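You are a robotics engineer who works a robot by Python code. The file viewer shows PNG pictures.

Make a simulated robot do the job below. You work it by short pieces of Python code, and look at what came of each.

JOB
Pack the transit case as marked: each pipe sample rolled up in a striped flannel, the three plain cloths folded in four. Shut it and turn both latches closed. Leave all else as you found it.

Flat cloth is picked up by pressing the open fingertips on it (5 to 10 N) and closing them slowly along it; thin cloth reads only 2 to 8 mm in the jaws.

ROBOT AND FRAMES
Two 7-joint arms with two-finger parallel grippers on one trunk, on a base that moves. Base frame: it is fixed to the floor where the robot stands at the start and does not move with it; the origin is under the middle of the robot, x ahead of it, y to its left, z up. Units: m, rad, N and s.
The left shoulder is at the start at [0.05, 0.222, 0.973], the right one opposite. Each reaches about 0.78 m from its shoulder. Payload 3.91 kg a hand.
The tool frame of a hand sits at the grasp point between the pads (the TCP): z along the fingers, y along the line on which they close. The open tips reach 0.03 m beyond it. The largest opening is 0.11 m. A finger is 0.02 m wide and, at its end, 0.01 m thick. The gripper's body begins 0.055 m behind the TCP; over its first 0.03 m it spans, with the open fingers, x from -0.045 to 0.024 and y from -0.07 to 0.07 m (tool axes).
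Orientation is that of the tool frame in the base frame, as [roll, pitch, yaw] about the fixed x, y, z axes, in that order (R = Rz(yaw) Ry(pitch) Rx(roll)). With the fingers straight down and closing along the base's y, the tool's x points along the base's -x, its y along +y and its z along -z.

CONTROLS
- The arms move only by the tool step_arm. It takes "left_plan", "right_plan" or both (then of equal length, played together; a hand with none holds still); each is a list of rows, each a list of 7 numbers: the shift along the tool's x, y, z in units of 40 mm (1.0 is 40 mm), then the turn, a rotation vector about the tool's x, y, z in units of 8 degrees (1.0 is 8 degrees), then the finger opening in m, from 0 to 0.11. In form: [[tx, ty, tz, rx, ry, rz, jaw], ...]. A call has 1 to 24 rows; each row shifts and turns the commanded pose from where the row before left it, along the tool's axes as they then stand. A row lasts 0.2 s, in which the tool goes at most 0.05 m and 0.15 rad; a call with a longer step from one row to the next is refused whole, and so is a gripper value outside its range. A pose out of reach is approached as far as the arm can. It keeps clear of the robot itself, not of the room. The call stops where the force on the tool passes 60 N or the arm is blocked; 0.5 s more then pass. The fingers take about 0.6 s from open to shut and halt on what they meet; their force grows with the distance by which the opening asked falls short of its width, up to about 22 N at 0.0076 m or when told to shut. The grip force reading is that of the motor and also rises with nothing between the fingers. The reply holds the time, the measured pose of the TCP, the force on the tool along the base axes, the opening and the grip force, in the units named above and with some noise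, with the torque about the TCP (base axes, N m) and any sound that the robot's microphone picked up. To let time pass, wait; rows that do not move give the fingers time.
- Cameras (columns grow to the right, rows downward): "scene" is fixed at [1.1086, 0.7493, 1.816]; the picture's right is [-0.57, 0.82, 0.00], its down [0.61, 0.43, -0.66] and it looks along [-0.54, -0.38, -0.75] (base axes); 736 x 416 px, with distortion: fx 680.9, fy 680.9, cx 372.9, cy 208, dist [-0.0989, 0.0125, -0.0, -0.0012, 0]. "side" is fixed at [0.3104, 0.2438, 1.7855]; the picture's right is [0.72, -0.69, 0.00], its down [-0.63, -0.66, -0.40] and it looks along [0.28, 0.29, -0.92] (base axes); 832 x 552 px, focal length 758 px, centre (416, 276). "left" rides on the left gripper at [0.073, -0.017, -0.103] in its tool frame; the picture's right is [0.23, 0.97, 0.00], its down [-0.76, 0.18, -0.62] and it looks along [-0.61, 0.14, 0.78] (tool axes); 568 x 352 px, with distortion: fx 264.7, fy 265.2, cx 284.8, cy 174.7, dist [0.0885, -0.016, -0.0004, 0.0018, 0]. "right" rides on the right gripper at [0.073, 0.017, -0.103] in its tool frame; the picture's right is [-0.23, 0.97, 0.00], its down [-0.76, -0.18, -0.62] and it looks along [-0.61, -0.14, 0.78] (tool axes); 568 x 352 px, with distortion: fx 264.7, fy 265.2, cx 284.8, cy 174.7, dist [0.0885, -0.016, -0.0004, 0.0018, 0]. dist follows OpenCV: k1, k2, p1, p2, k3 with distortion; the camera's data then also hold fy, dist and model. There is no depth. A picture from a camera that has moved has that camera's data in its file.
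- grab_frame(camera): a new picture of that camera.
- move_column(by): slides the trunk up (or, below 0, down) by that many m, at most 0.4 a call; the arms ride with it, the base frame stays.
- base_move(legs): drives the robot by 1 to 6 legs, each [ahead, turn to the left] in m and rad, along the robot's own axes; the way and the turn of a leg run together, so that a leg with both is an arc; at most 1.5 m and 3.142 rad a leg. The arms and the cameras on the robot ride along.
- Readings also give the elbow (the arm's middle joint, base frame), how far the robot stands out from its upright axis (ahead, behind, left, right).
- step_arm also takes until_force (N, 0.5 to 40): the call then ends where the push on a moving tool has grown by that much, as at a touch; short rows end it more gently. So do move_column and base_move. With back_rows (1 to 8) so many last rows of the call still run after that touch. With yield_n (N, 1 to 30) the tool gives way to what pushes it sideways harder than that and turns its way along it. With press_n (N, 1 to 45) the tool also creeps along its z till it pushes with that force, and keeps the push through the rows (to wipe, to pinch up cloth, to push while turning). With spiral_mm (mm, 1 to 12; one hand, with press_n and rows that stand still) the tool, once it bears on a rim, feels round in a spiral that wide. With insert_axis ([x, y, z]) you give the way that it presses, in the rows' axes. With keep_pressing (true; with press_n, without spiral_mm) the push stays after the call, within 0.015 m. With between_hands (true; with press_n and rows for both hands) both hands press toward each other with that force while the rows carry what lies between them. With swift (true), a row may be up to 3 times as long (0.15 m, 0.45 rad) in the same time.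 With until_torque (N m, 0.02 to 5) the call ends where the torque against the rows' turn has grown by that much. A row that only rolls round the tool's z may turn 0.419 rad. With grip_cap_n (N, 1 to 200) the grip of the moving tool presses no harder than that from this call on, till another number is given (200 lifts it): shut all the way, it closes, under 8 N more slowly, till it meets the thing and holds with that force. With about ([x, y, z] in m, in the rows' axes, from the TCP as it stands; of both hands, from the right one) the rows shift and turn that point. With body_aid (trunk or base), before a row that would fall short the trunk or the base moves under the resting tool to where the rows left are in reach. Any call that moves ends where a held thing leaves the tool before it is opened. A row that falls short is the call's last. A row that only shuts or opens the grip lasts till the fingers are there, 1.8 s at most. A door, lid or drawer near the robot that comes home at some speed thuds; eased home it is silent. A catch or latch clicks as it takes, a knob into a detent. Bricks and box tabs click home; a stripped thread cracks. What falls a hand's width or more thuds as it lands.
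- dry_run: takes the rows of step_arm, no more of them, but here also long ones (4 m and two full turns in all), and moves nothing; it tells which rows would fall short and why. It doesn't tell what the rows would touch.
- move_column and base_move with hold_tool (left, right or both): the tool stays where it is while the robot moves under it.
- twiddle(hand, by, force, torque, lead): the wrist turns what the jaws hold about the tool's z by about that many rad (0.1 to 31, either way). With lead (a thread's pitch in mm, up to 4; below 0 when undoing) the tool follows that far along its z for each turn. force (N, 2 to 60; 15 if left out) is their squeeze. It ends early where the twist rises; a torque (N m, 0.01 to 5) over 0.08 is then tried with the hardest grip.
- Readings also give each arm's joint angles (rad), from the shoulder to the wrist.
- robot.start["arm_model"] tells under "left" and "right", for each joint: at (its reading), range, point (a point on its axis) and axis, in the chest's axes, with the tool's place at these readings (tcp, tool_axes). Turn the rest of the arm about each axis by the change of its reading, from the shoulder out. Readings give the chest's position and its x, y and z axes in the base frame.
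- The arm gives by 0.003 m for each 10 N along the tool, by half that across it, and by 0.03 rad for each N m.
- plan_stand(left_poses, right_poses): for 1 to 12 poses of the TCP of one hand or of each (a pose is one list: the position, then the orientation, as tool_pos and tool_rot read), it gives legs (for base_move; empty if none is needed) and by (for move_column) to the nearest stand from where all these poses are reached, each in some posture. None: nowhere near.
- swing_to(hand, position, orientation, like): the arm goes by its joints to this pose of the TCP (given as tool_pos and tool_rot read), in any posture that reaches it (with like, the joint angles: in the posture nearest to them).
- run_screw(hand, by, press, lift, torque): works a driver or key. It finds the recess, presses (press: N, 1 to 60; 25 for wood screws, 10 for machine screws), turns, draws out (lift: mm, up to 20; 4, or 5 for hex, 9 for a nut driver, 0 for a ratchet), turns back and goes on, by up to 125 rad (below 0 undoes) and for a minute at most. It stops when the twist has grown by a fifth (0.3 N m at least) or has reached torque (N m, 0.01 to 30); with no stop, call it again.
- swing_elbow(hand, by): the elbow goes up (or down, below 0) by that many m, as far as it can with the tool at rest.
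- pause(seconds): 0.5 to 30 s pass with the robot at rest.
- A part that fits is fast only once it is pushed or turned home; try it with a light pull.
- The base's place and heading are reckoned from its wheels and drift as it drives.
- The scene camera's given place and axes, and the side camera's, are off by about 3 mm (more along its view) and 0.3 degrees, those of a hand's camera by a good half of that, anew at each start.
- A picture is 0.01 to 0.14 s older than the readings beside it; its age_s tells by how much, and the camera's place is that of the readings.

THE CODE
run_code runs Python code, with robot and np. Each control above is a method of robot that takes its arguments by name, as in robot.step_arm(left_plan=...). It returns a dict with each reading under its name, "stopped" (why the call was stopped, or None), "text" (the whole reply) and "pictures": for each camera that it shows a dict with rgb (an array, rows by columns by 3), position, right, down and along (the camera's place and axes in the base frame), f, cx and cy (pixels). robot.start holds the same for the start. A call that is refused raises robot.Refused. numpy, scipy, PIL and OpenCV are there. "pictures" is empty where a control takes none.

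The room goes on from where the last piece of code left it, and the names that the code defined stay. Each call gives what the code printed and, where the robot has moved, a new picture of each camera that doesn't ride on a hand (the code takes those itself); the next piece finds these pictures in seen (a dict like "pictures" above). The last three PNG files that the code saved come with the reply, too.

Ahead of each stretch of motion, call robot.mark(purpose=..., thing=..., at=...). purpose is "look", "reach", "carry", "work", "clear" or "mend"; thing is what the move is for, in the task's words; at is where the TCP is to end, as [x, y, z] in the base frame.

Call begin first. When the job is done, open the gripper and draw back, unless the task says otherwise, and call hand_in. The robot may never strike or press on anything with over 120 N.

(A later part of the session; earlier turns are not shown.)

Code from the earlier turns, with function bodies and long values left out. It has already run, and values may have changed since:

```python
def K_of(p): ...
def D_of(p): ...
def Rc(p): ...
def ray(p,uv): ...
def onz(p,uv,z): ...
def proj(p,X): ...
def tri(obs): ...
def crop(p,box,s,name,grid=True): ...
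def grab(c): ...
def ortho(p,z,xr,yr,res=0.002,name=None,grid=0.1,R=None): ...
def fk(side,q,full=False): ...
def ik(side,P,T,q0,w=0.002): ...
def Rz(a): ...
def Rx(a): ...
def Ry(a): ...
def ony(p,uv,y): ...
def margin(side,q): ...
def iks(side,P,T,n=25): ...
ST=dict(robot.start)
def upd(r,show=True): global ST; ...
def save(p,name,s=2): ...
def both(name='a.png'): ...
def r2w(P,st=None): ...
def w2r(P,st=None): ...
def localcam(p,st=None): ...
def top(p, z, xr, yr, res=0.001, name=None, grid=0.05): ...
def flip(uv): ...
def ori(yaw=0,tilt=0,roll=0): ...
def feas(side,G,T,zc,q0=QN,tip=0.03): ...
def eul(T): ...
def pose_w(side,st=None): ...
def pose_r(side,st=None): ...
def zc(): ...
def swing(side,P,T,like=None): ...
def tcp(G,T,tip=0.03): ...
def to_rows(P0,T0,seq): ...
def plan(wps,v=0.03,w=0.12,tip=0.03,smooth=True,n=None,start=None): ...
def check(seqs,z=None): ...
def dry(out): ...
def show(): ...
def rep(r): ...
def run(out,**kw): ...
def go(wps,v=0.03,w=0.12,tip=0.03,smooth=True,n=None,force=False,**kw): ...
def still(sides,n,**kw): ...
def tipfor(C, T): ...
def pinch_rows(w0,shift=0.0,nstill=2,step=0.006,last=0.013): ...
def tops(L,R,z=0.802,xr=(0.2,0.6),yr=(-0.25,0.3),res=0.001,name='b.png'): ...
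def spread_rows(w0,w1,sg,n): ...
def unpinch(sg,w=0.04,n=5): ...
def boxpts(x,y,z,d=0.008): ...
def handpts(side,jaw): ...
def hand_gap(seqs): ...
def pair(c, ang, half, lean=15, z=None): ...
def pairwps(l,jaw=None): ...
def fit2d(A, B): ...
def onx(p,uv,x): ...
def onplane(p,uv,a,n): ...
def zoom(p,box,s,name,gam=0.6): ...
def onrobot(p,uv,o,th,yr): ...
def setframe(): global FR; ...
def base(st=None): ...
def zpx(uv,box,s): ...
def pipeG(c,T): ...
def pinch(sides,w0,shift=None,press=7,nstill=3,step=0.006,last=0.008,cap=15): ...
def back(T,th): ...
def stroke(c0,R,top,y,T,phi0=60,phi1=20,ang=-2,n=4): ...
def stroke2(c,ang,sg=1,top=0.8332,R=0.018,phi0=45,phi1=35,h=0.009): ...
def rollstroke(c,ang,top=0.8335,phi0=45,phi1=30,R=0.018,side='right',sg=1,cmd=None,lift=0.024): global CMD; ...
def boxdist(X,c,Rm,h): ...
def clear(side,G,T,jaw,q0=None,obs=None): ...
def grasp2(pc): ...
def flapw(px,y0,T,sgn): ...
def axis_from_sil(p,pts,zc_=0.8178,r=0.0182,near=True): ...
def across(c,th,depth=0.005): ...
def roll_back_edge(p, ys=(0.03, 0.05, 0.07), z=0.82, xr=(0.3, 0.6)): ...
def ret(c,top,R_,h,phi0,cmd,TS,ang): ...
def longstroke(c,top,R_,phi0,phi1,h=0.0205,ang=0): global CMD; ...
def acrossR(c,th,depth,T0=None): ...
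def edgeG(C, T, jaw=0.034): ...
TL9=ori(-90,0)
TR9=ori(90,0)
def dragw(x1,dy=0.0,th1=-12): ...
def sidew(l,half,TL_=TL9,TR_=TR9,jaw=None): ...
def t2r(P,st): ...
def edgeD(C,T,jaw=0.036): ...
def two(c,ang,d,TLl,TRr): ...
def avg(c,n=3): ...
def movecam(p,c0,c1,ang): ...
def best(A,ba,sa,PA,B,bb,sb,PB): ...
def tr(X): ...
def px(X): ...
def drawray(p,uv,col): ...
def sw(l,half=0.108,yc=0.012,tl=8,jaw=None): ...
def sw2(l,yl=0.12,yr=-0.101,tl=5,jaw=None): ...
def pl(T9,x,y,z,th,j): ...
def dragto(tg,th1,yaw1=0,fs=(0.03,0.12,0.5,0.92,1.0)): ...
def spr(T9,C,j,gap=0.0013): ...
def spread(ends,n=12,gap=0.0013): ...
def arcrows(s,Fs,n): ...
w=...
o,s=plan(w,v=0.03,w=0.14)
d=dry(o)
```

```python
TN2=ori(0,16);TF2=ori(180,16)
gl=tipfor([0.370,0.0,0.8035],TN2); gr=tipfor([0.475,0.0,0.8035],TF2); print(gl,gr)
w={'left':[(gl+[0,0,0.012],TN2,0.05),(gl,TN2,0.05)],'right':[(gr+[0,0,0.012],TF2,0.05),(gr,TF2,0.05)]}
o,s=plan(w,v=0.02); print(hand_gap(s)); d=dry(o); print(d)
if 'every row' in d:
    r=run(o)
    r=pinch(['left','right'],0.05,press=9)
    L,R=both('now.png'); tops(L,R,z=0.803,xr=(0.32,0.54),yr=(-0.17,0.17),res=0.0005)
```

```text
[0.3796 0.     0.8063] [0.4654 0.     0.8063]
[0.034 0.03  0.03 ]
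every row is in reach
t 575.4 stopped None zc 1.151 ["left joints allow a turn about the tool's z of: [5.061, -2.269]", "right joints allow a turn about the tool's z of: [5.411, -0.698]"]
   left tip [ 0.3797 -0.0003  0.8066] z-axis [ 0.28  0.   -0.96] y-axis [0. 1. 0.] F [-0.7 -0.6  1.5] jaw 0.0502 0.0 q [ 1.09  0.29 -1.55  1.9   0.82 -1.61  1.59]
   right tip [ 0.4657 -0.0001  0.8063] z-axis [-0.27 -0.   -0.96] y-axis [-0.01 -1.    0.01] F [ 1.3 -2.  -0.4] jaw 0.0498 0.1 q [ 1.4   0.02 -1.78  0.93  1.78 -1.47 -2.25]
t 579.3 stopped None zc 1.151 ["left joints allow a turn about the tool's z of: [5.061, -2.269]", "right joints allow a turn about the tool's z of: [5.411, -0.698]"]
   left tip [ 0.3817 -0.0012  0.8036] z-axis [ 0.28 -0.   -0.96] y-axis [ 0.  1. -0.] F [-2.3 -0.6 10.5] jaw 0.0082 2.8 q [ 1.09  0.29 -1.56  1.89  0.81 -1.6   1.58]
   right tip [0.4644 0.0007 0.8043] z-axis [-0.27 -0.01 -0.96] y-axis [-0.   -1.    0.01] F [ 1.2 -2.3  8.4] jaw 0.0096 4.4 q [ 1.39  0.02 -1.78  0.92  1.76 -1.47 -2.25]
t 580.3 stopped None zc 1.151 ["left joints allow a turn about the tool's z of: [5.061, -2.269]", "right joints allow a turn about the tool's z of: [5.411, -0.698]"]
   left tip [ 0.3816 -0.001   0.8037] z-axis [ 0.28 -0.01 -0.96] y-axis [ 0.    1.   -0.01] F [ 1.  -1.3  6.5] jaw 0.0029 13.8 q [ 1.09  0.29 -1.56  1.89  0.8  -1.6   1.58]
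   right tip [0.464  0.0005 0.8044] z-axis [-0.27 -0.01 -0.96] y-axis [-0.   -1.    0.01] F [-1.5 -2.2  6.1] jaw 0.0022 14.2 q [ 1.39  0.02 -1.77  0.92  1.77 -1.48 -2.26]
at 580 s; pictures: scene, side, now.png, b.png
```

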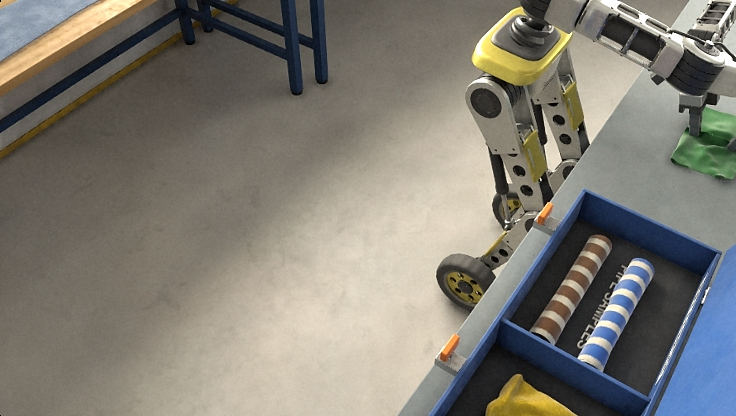

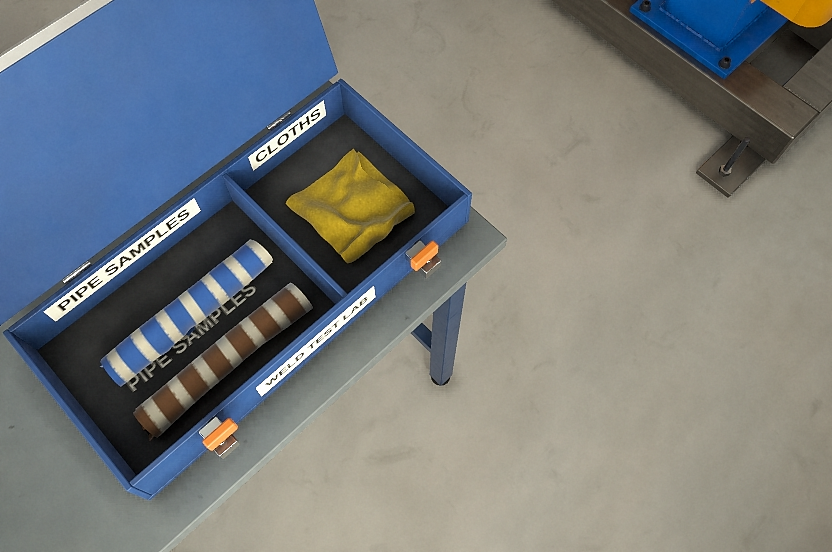

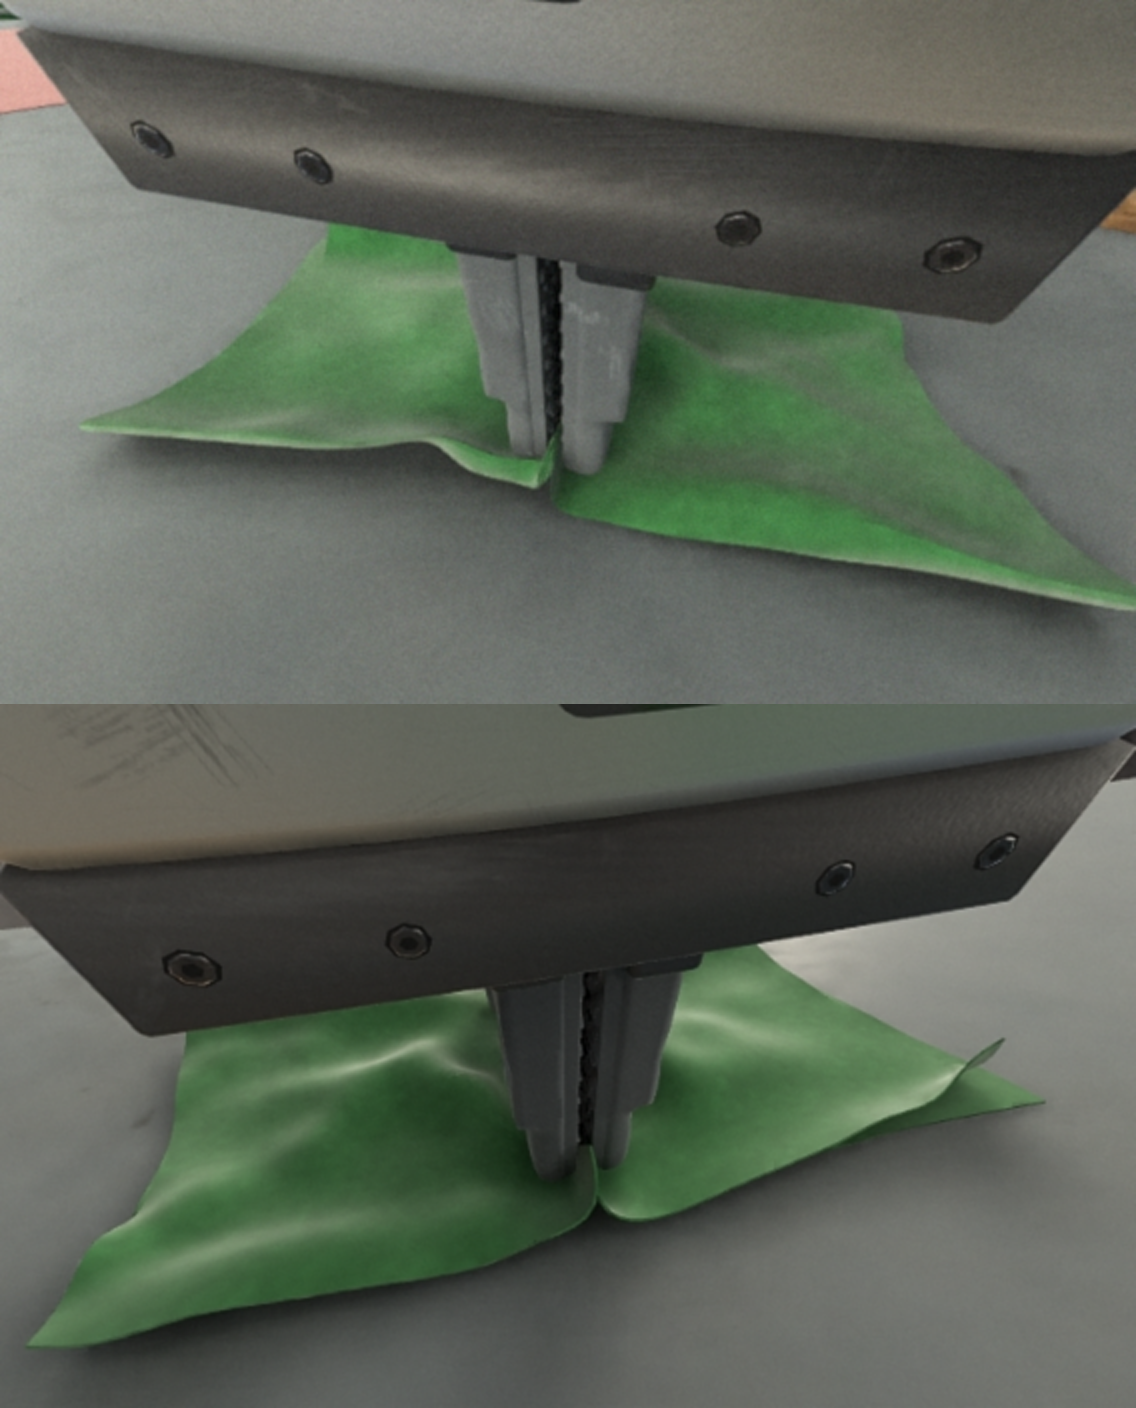

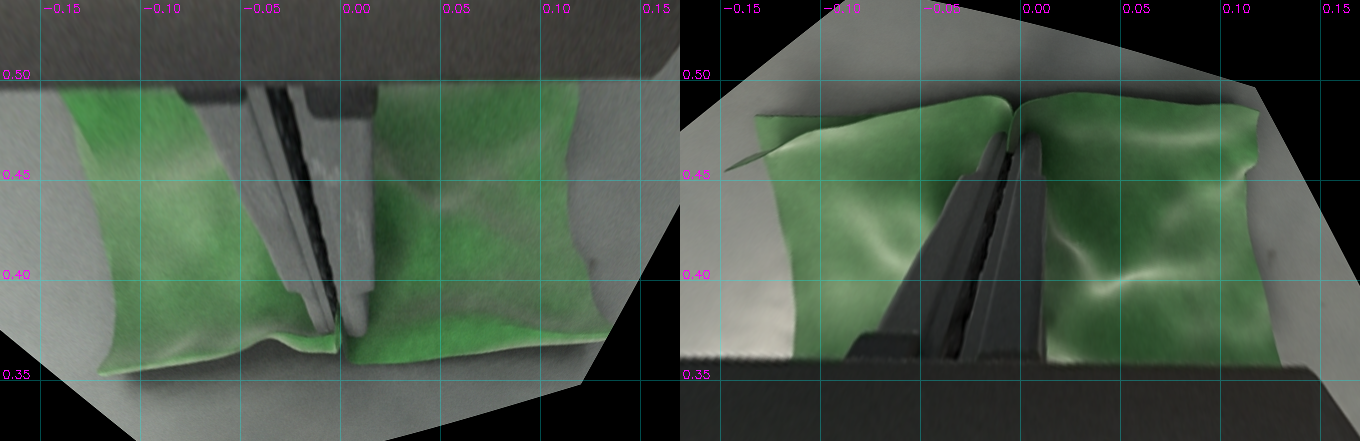

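```python
robot.mark(purpose='work',thing='green cloth, second fold',at=r2w([0.38,0.0,0.89]).tolist())
r=go(pairwps([((0.4225,0.0,0.865),180,0.0425,16)]),v=0.02)
L,R=both('now.png'); R=avg('right'); zoom(R,(200,190,400,352),6,'rz.png',gam=0.5)
S=grab('scene'); crop(S,(650,90,736,200),9,'sz.png')
```

```text
t 581.9 stopped None zc 1.151 ["left joints allow a turn about the tool's z of: [4.887, -1.745]", "right joints allow a turn about the tool's z of: [5.411, -0.698]"]
   left tip [0.3804 0.0003 0.8621] z-axis [ 0.27  0.   -0.96] y-axis [-0.  1.  0.] F [ 0.  -0.8 -1.1] jaw 0.0029 13.4 q [ 1.17  0.28 -1.44  1.96  0.94 -1.73  1.58]
   right tip [ 0.4646 -0.0008  0.8616] z-axis [-0.28 -0.   -0.96] y-axis [-0. -1.  0.] F [-0.2 -1.   0.1] jaw 0.0022 14.3 q [ 1.48  0.06 -1.7   1.02  1.79 -1.57 -2.2 ]
at 582 s; pictures: scene, side, now.png, rz.png, sz.png
```

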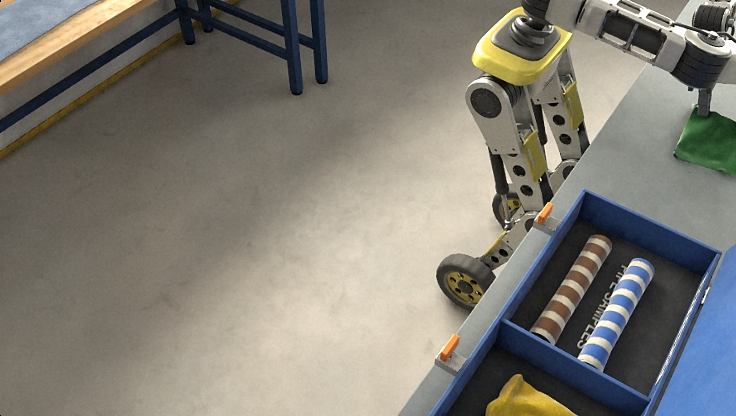

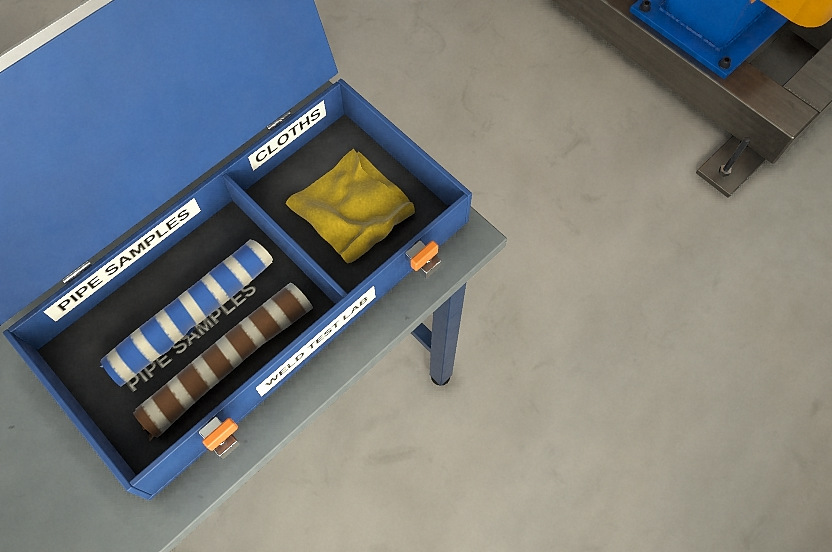

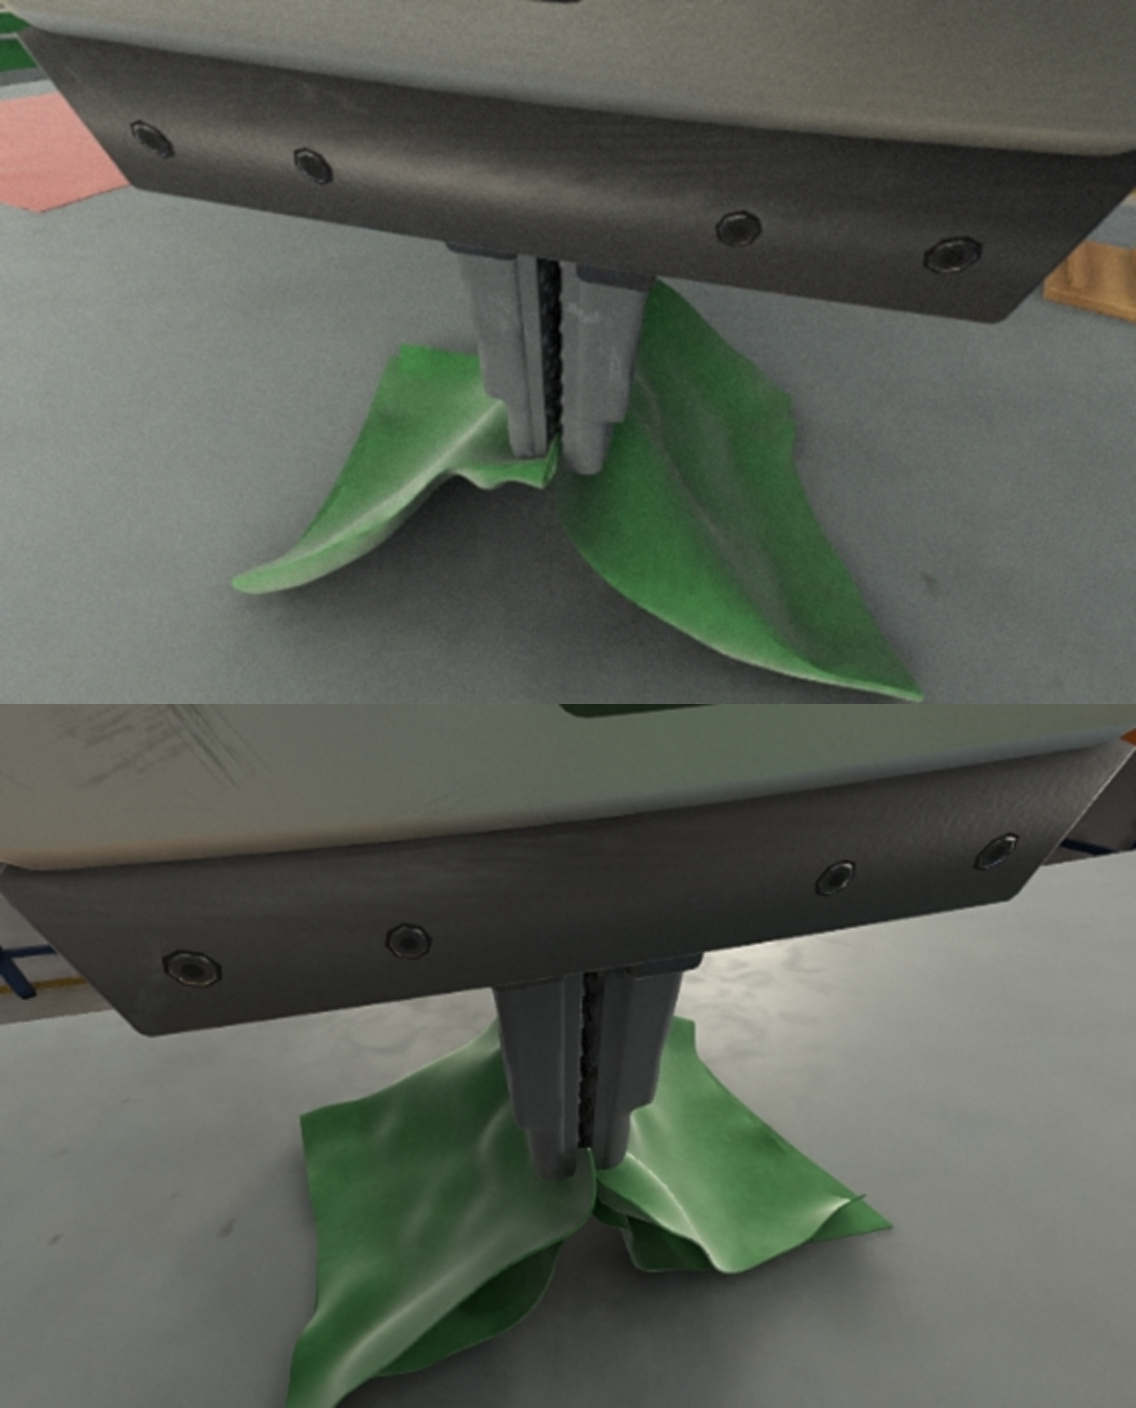

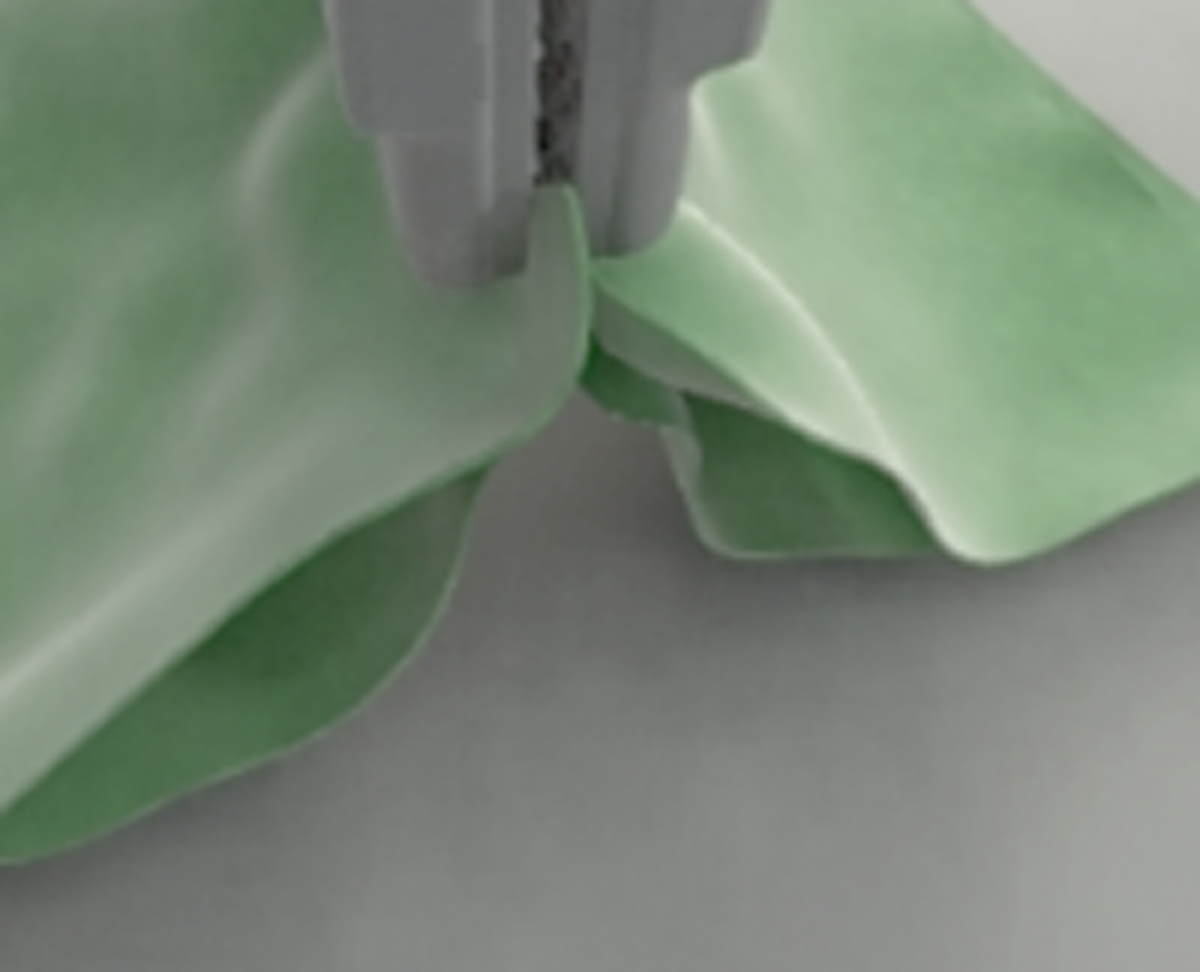

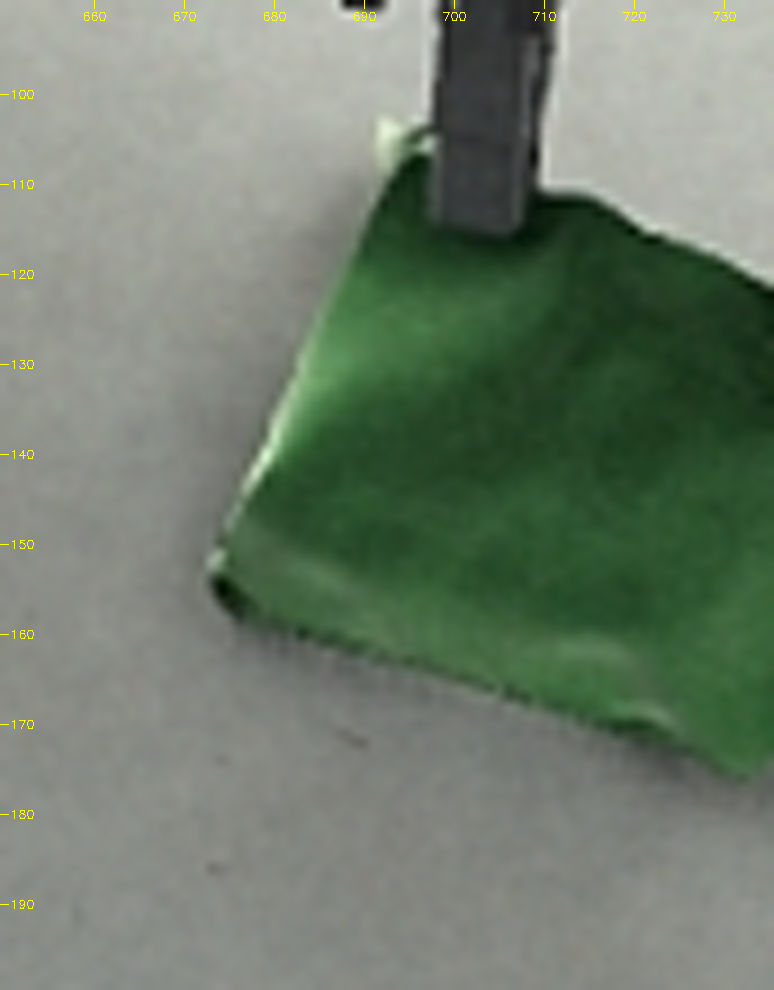

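```python
Rp=R
r=go(pairwps([((0.4225,0.0,0.892),180,0.0425,16)]),v=0.02)
L,R=both('now.png'); R=avg('right'); zoom(R,(200,190,400,352),6,'rz.png',gam=0.5)
```

```text
t 582.9 stopped None zc 1.153 ["left joints allow a turn about the tool's z of: [4.712, -1.571]", "right joints allow a turn about the tool's z of: [5.411, -0.698]"]
   left tip [ 0.3798 -0.0002  0.892 ] z-axis [ 0.28  0.   -0.96] y-axis [0. 1. 0.] F [ 1.9 -0.6 -1.7] jaw 0.0029 13.4 q [ 1.21  0.27 -1.4   1.99  0.98 -1.79  1.6 ]
   right tip [ 0.4645 -0.      0.8913] z-axis [-0.28  0.01 -0.96] y-axis [ 0.   -1.   -0.01] F [-0.1 -0.3 -2. ] jaw 0.0022 14.3 q [ 1.53  0.08 -1.69  1.05  1.83 -1.6  -2.18]
at 583 s; pictures: scene, side, now.png, rz.png
```

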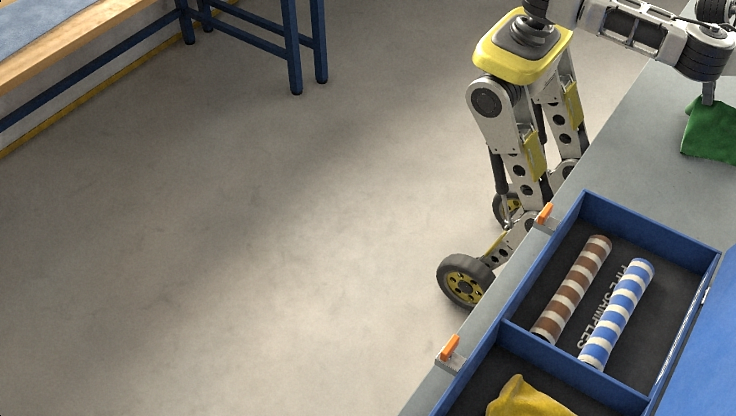

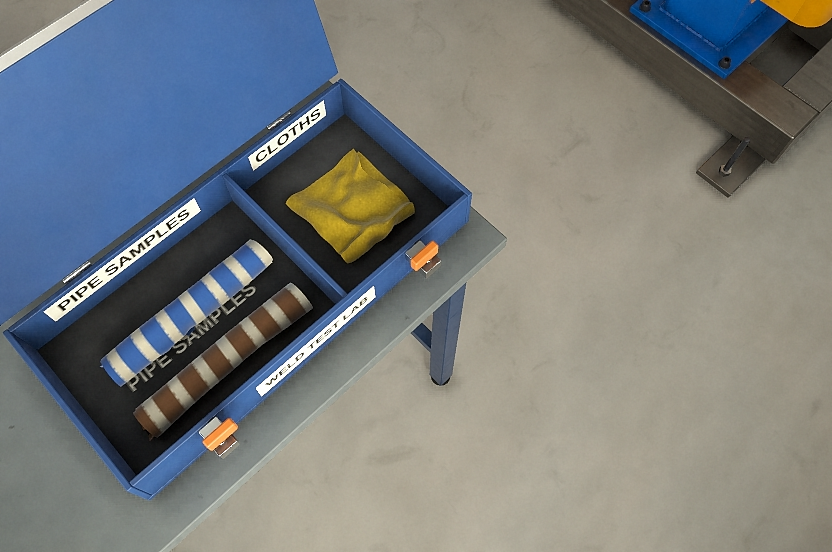

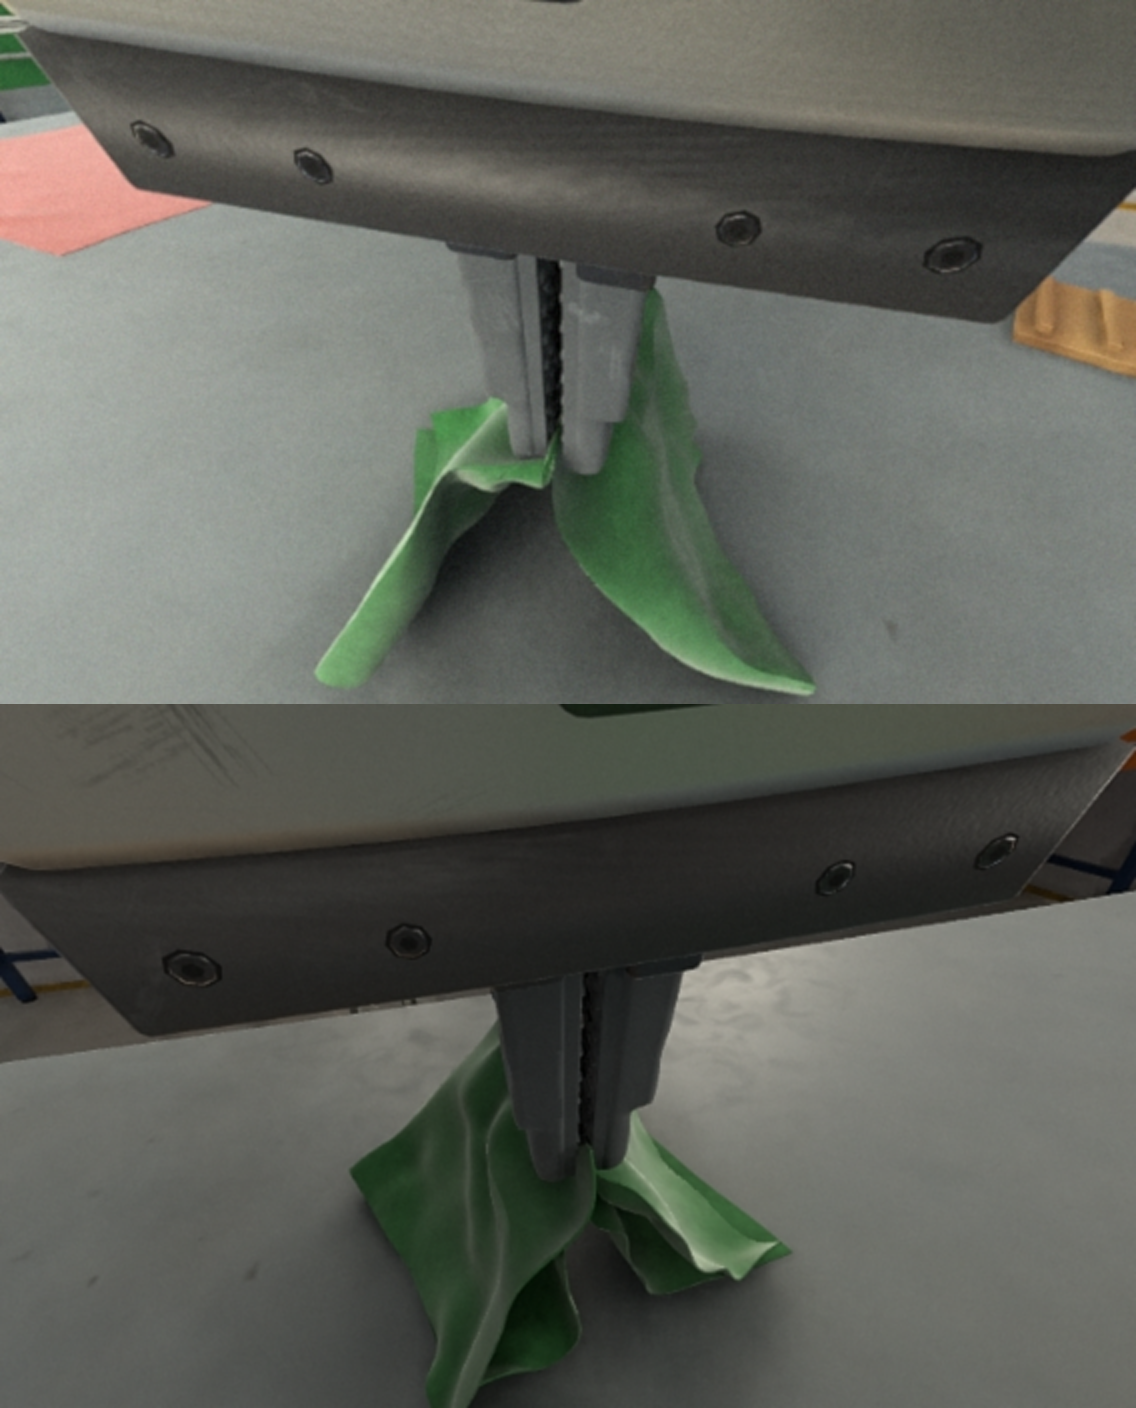

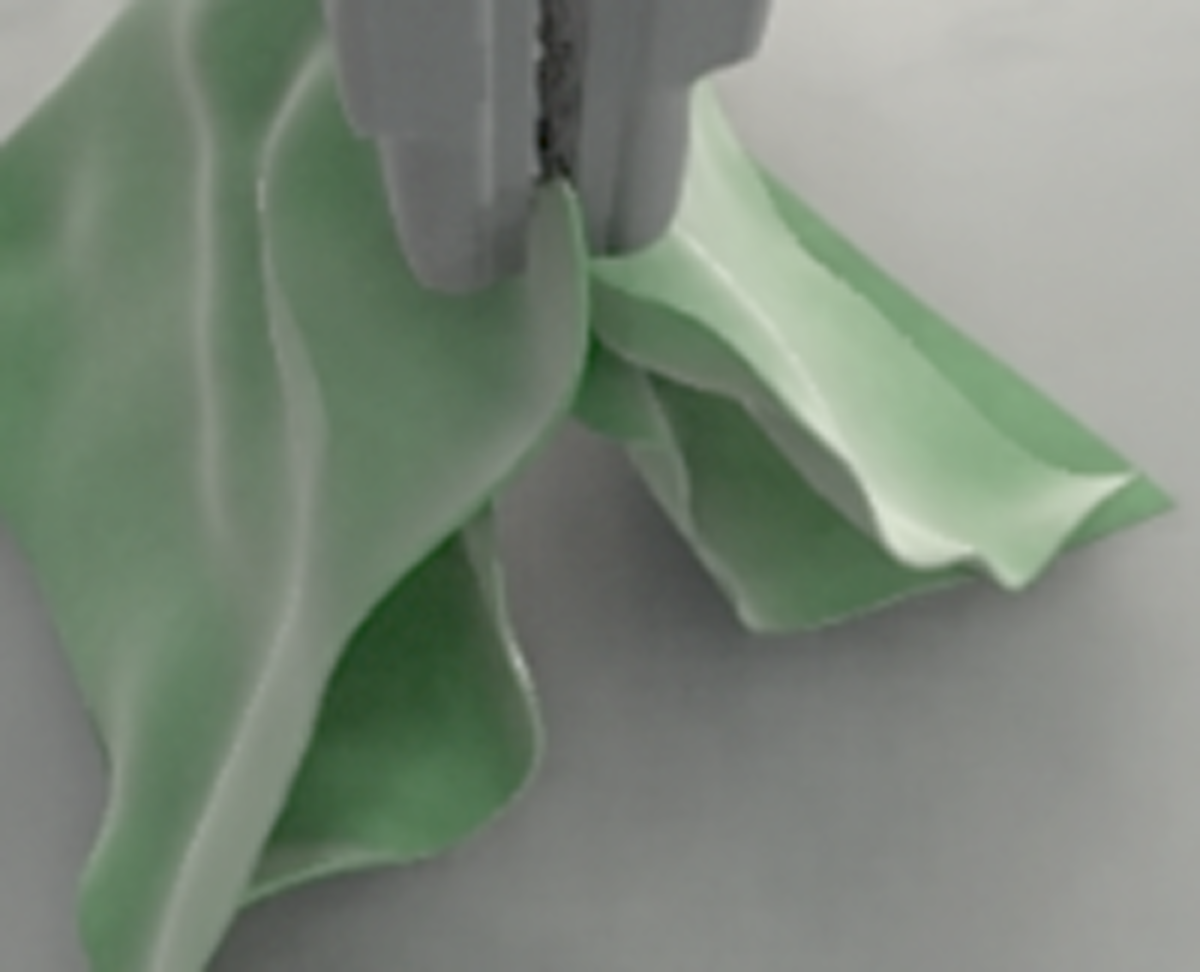

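```python
Rl=localcam(R); bx=(200,190,400,352)
for nm,uv in [('corner',(1175,505)),('k',(750,630)),('k2',(630,445)),('apex',(575,420)),('l1',(495,500)),('l2',(540,750)),('l3',(420,855)),('l4',(245,905))]:
    print(nm,[onz(Rl,zpx(uv,bx,6),z).round(3).tolist() for z in (0.802,0.83,0.86)])
print(pose_r('left')[0]+0.03*pose_r('left')[1][:,2])
```

```text
corner [[0.459, 0.089, 0.802], [0.475, 0.074, 0.83], [0.492, 0.058, 0.86]]
k [[0.462, 0.028, 0.802], [0.478, 0.021, 0.83], [0.494, 0.014, 0.86]]
k2 [[0.432, 0.021, 0.802], [0.452, 0.015, 0.83], [0.473, 0.009, 0.86]]
apex [[0.426, 0.014, 0.802], [0.447, 0.01, 0.83], [0.469, 0.005, 0.86]]
l1 [[0.436, 0.0, 0.802], [0.455, -0.003, 0.83], [0.476, -0.005, 0.86]]
l2 [[0.47, -0.002, 0.802], [0.485, -0.004, 0.83], [0.5, -0.007, 0.86]]
l3 [[0.478, -0.018, 0.802], [0.491, -0.018, 0.83], [0.505, -0.018, 0.86]]
l4 [[0.478, -0.038, 0.802], [0.491, -0.036, 0.83], [0.505, -0.033, 0.86]]
[ 0.3798 -0.0002  0.892 ]
at 583 s; pictures: none, as the robot has not moved
```

```python
robot.mark(purpose='mend',thing='green cloth, under layer',at=r2w([0.47,0.0,0.85]).tolist())
r=go(pairwps([((0.4225,0.0,0.838),180,0.0425,16)]),v=0.02)
L,R=both('now.png'); R=avg('right'); zoom(R,(200,190,400,352),6,'rz.png',gam=0.5)
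```

```text
t 584.3 stopped None zc 1.151 ["left joints allow a turn about the tool's z of: [4.887, -1.745]", "right joints allow a turn about the tool's z of: [5.411, -0.698]"]
   left tip [0.3805 0.0001 0.8377] z-axis [ 0.27  0.   -0.96] y-axis [-0.  1.  0.] F [ 2.9 -0.9  1.8] jaw 0.0029 14.1 q [ 1.14  0.29 -1.5   1.94  0.88 -1.68  1.59]
   right tip [0.4656 0.     0.8376] z-axis [-0.28  0.   -0.96] y-axis [-0. -1. -0.] F [-2.1 -1.4 -0.2] jaw 0.0022 14.0 q [ 1.44  0.05 -1.72  0.98  1.77 -1.54 -2.22]
at 584 s; pictures: scene, side, now.png, rz.png
```

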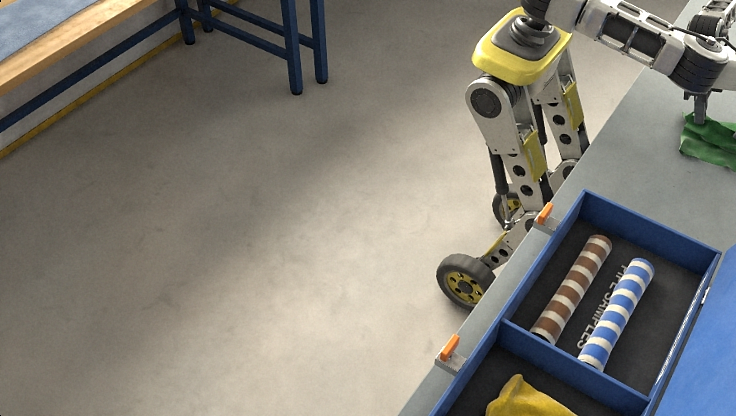

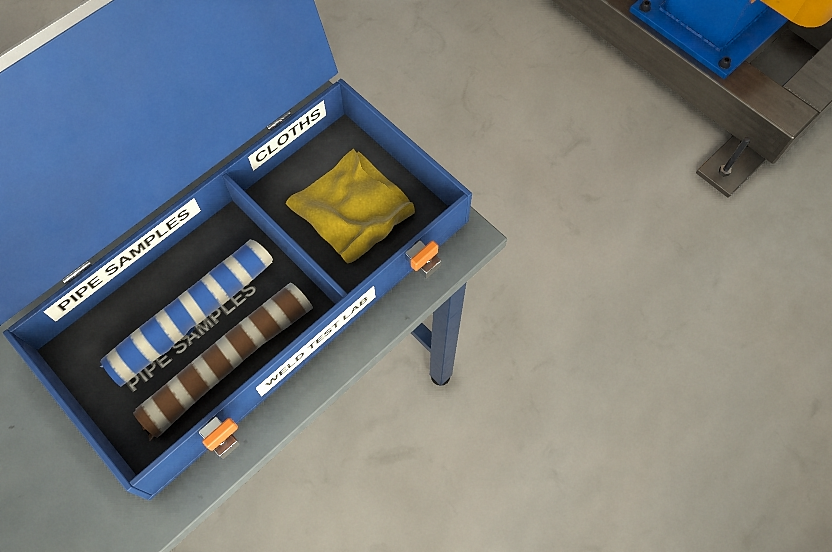

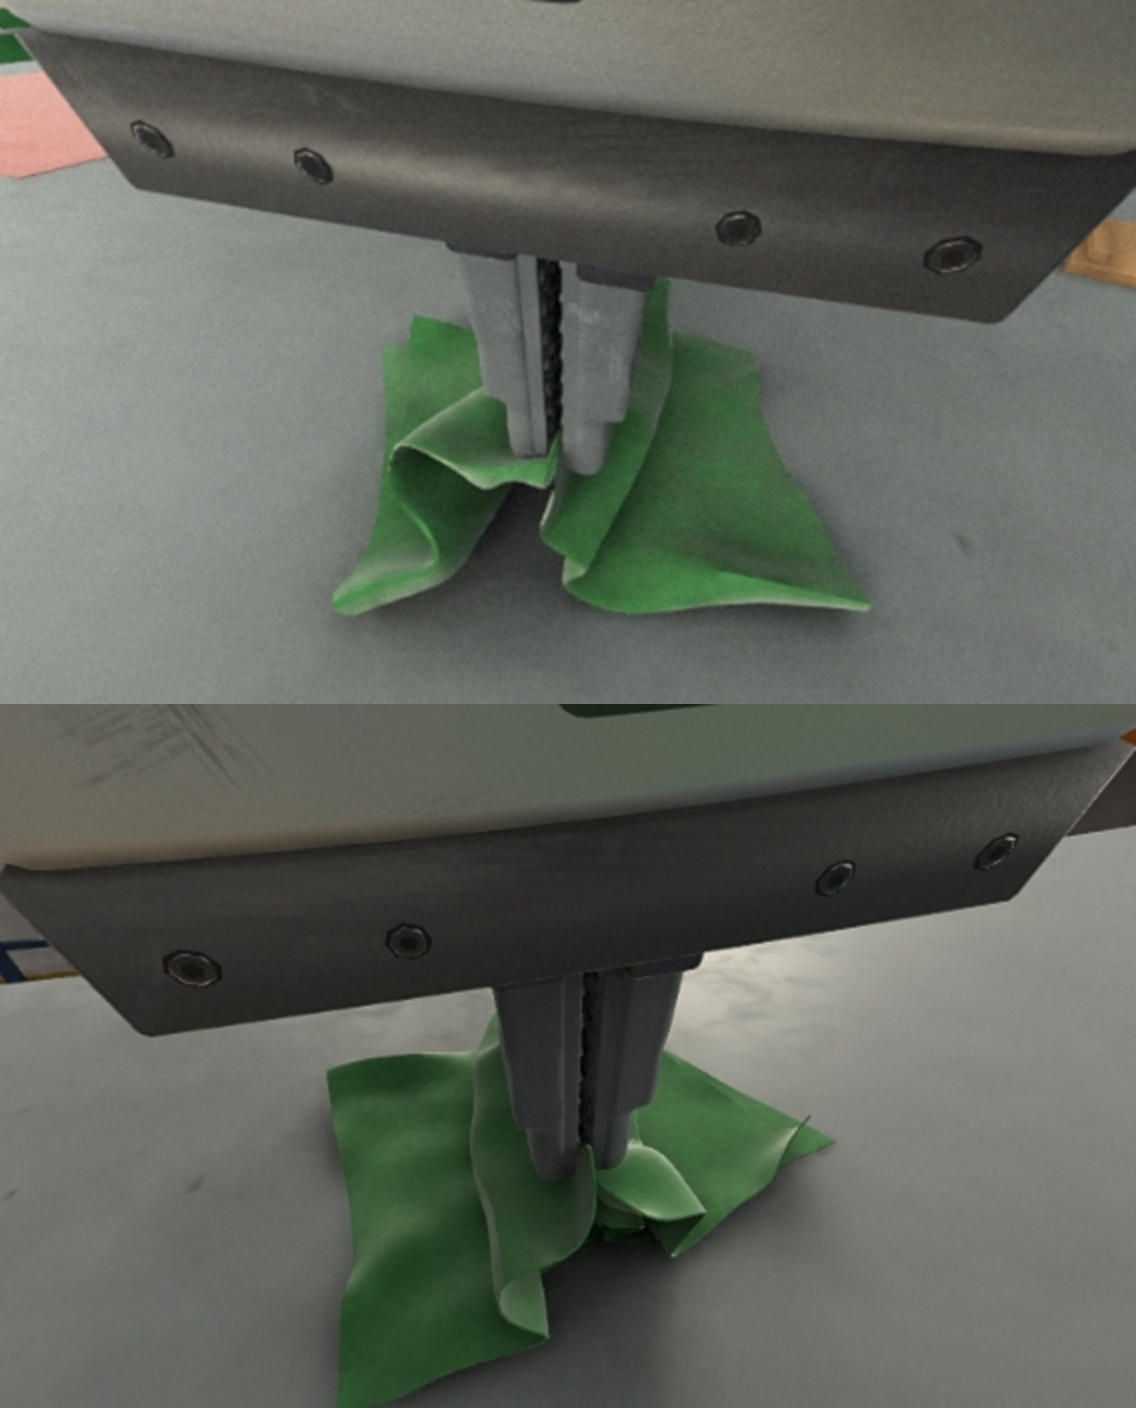

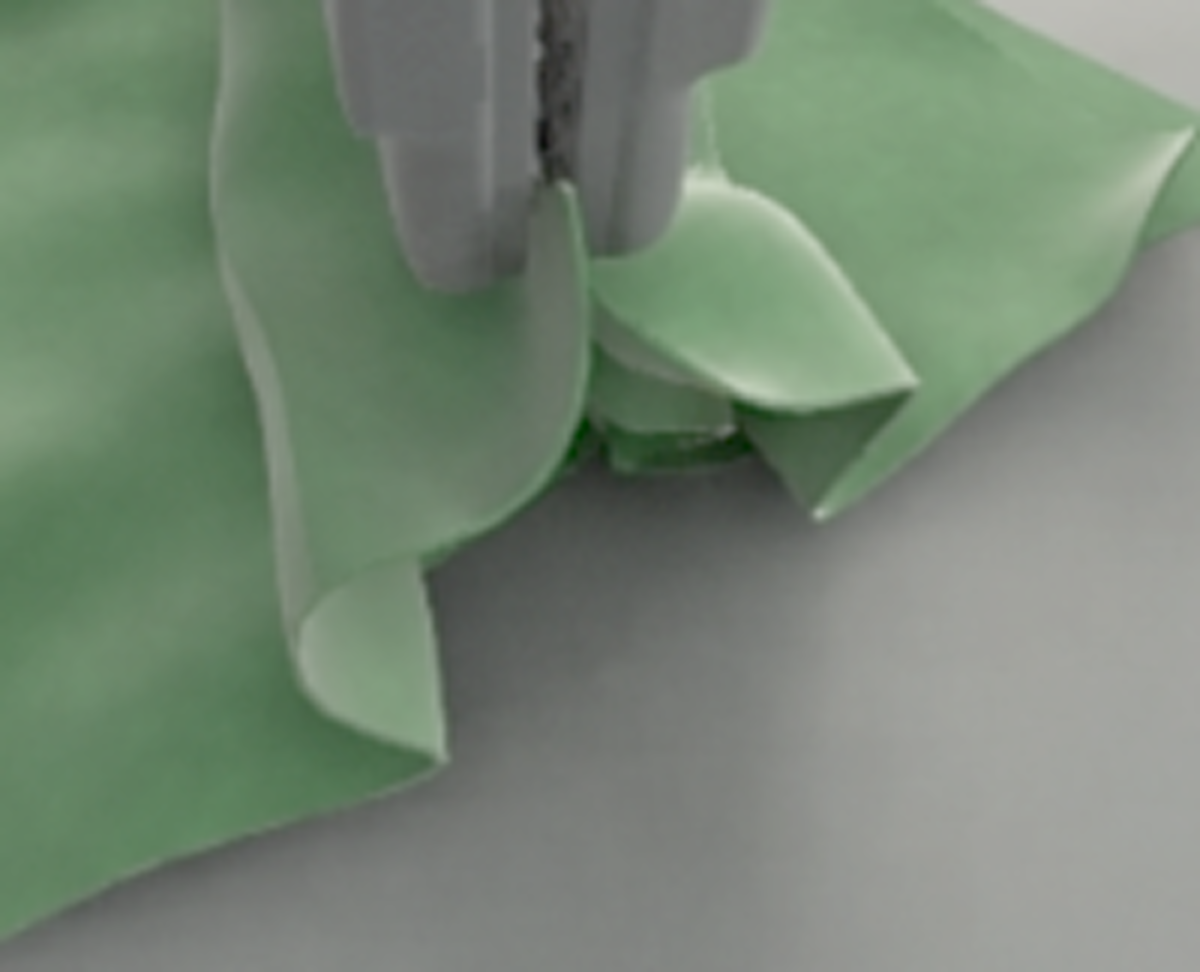

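```python
r=go(pairwps([((0.4225,0.0,0.885),180,0.0425,16)]),v=0.02)
Lh,Rh=both('pre.png')
w={'right':[([0.466,0.0,0.872],TF2,0.0)]}
o,s=plan(w,v=0.02,n=2); o['right']+=[[0,0,0,0,0,0,0.03],[0,0,0,0,0,0,0.034]]
r=run(o)
L,R=both('now.png'); R=avg('right'); zoom(R,(200,170,400,352),6,'rz.png',gam=0.5); Rq=localcam(R)
```

```text
t 585.2 stopped None zc 1.151 ["left joints allow a turn about the tool's z of: [4.887, -1.571]", "right joints allow a turn about the tool's z of: [5.411, -0.698]"]
   left tip [0.3799 0.001  0.8853] z-axis [ 0.28  0.   -0.96] y-axis [0. 1. 0.] F [ 1.2 -1.1 -2.2] jaw 0.0029 13.9 q [ 1.21  0.28 -1.41  1.99  0.98 -1.77  1.6 ]
   right tip [0.465  0.0004 0.8849] z-axis [-0.28 -0.   -0.96] y-axis [-0. -1.  0.] F [-3.5 -1.7 -2.8] jaw 0.0022 14.3 q [ 1.52  0.07 -1.7   1.04  1.83 -1.6  -2.18]
t 586.5 stopped None zc 1.151 ["right joints allow a turn about the tool's z of: [5.411, -0.698]"]
   left tip [0.3789 0.0007 0.8849] z-axis [ 0.27  0.   -0.96] y-axis [0. 1. 0.] F [-0.3 -1.4 -0.1] jaw 0.0029 13.2 q [ 1.2   0.28 -1.41  1.99  0.99 -1.77  1.6 ]
   right tip [ 0.4671 -0.0004  0.8727] z-axis [-0.27  0.   -0.96] y-axis [ 0. -1. -0.] F [ 3.3 -2.4 -0.8] jaw 0.0342 0.0 q [ 1.5   0.07 -1.7   1.02  1.81 -1.58 -2.2 ]
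at 586 s; pictures: scene, side, pre.png, now.png, rz.png
```

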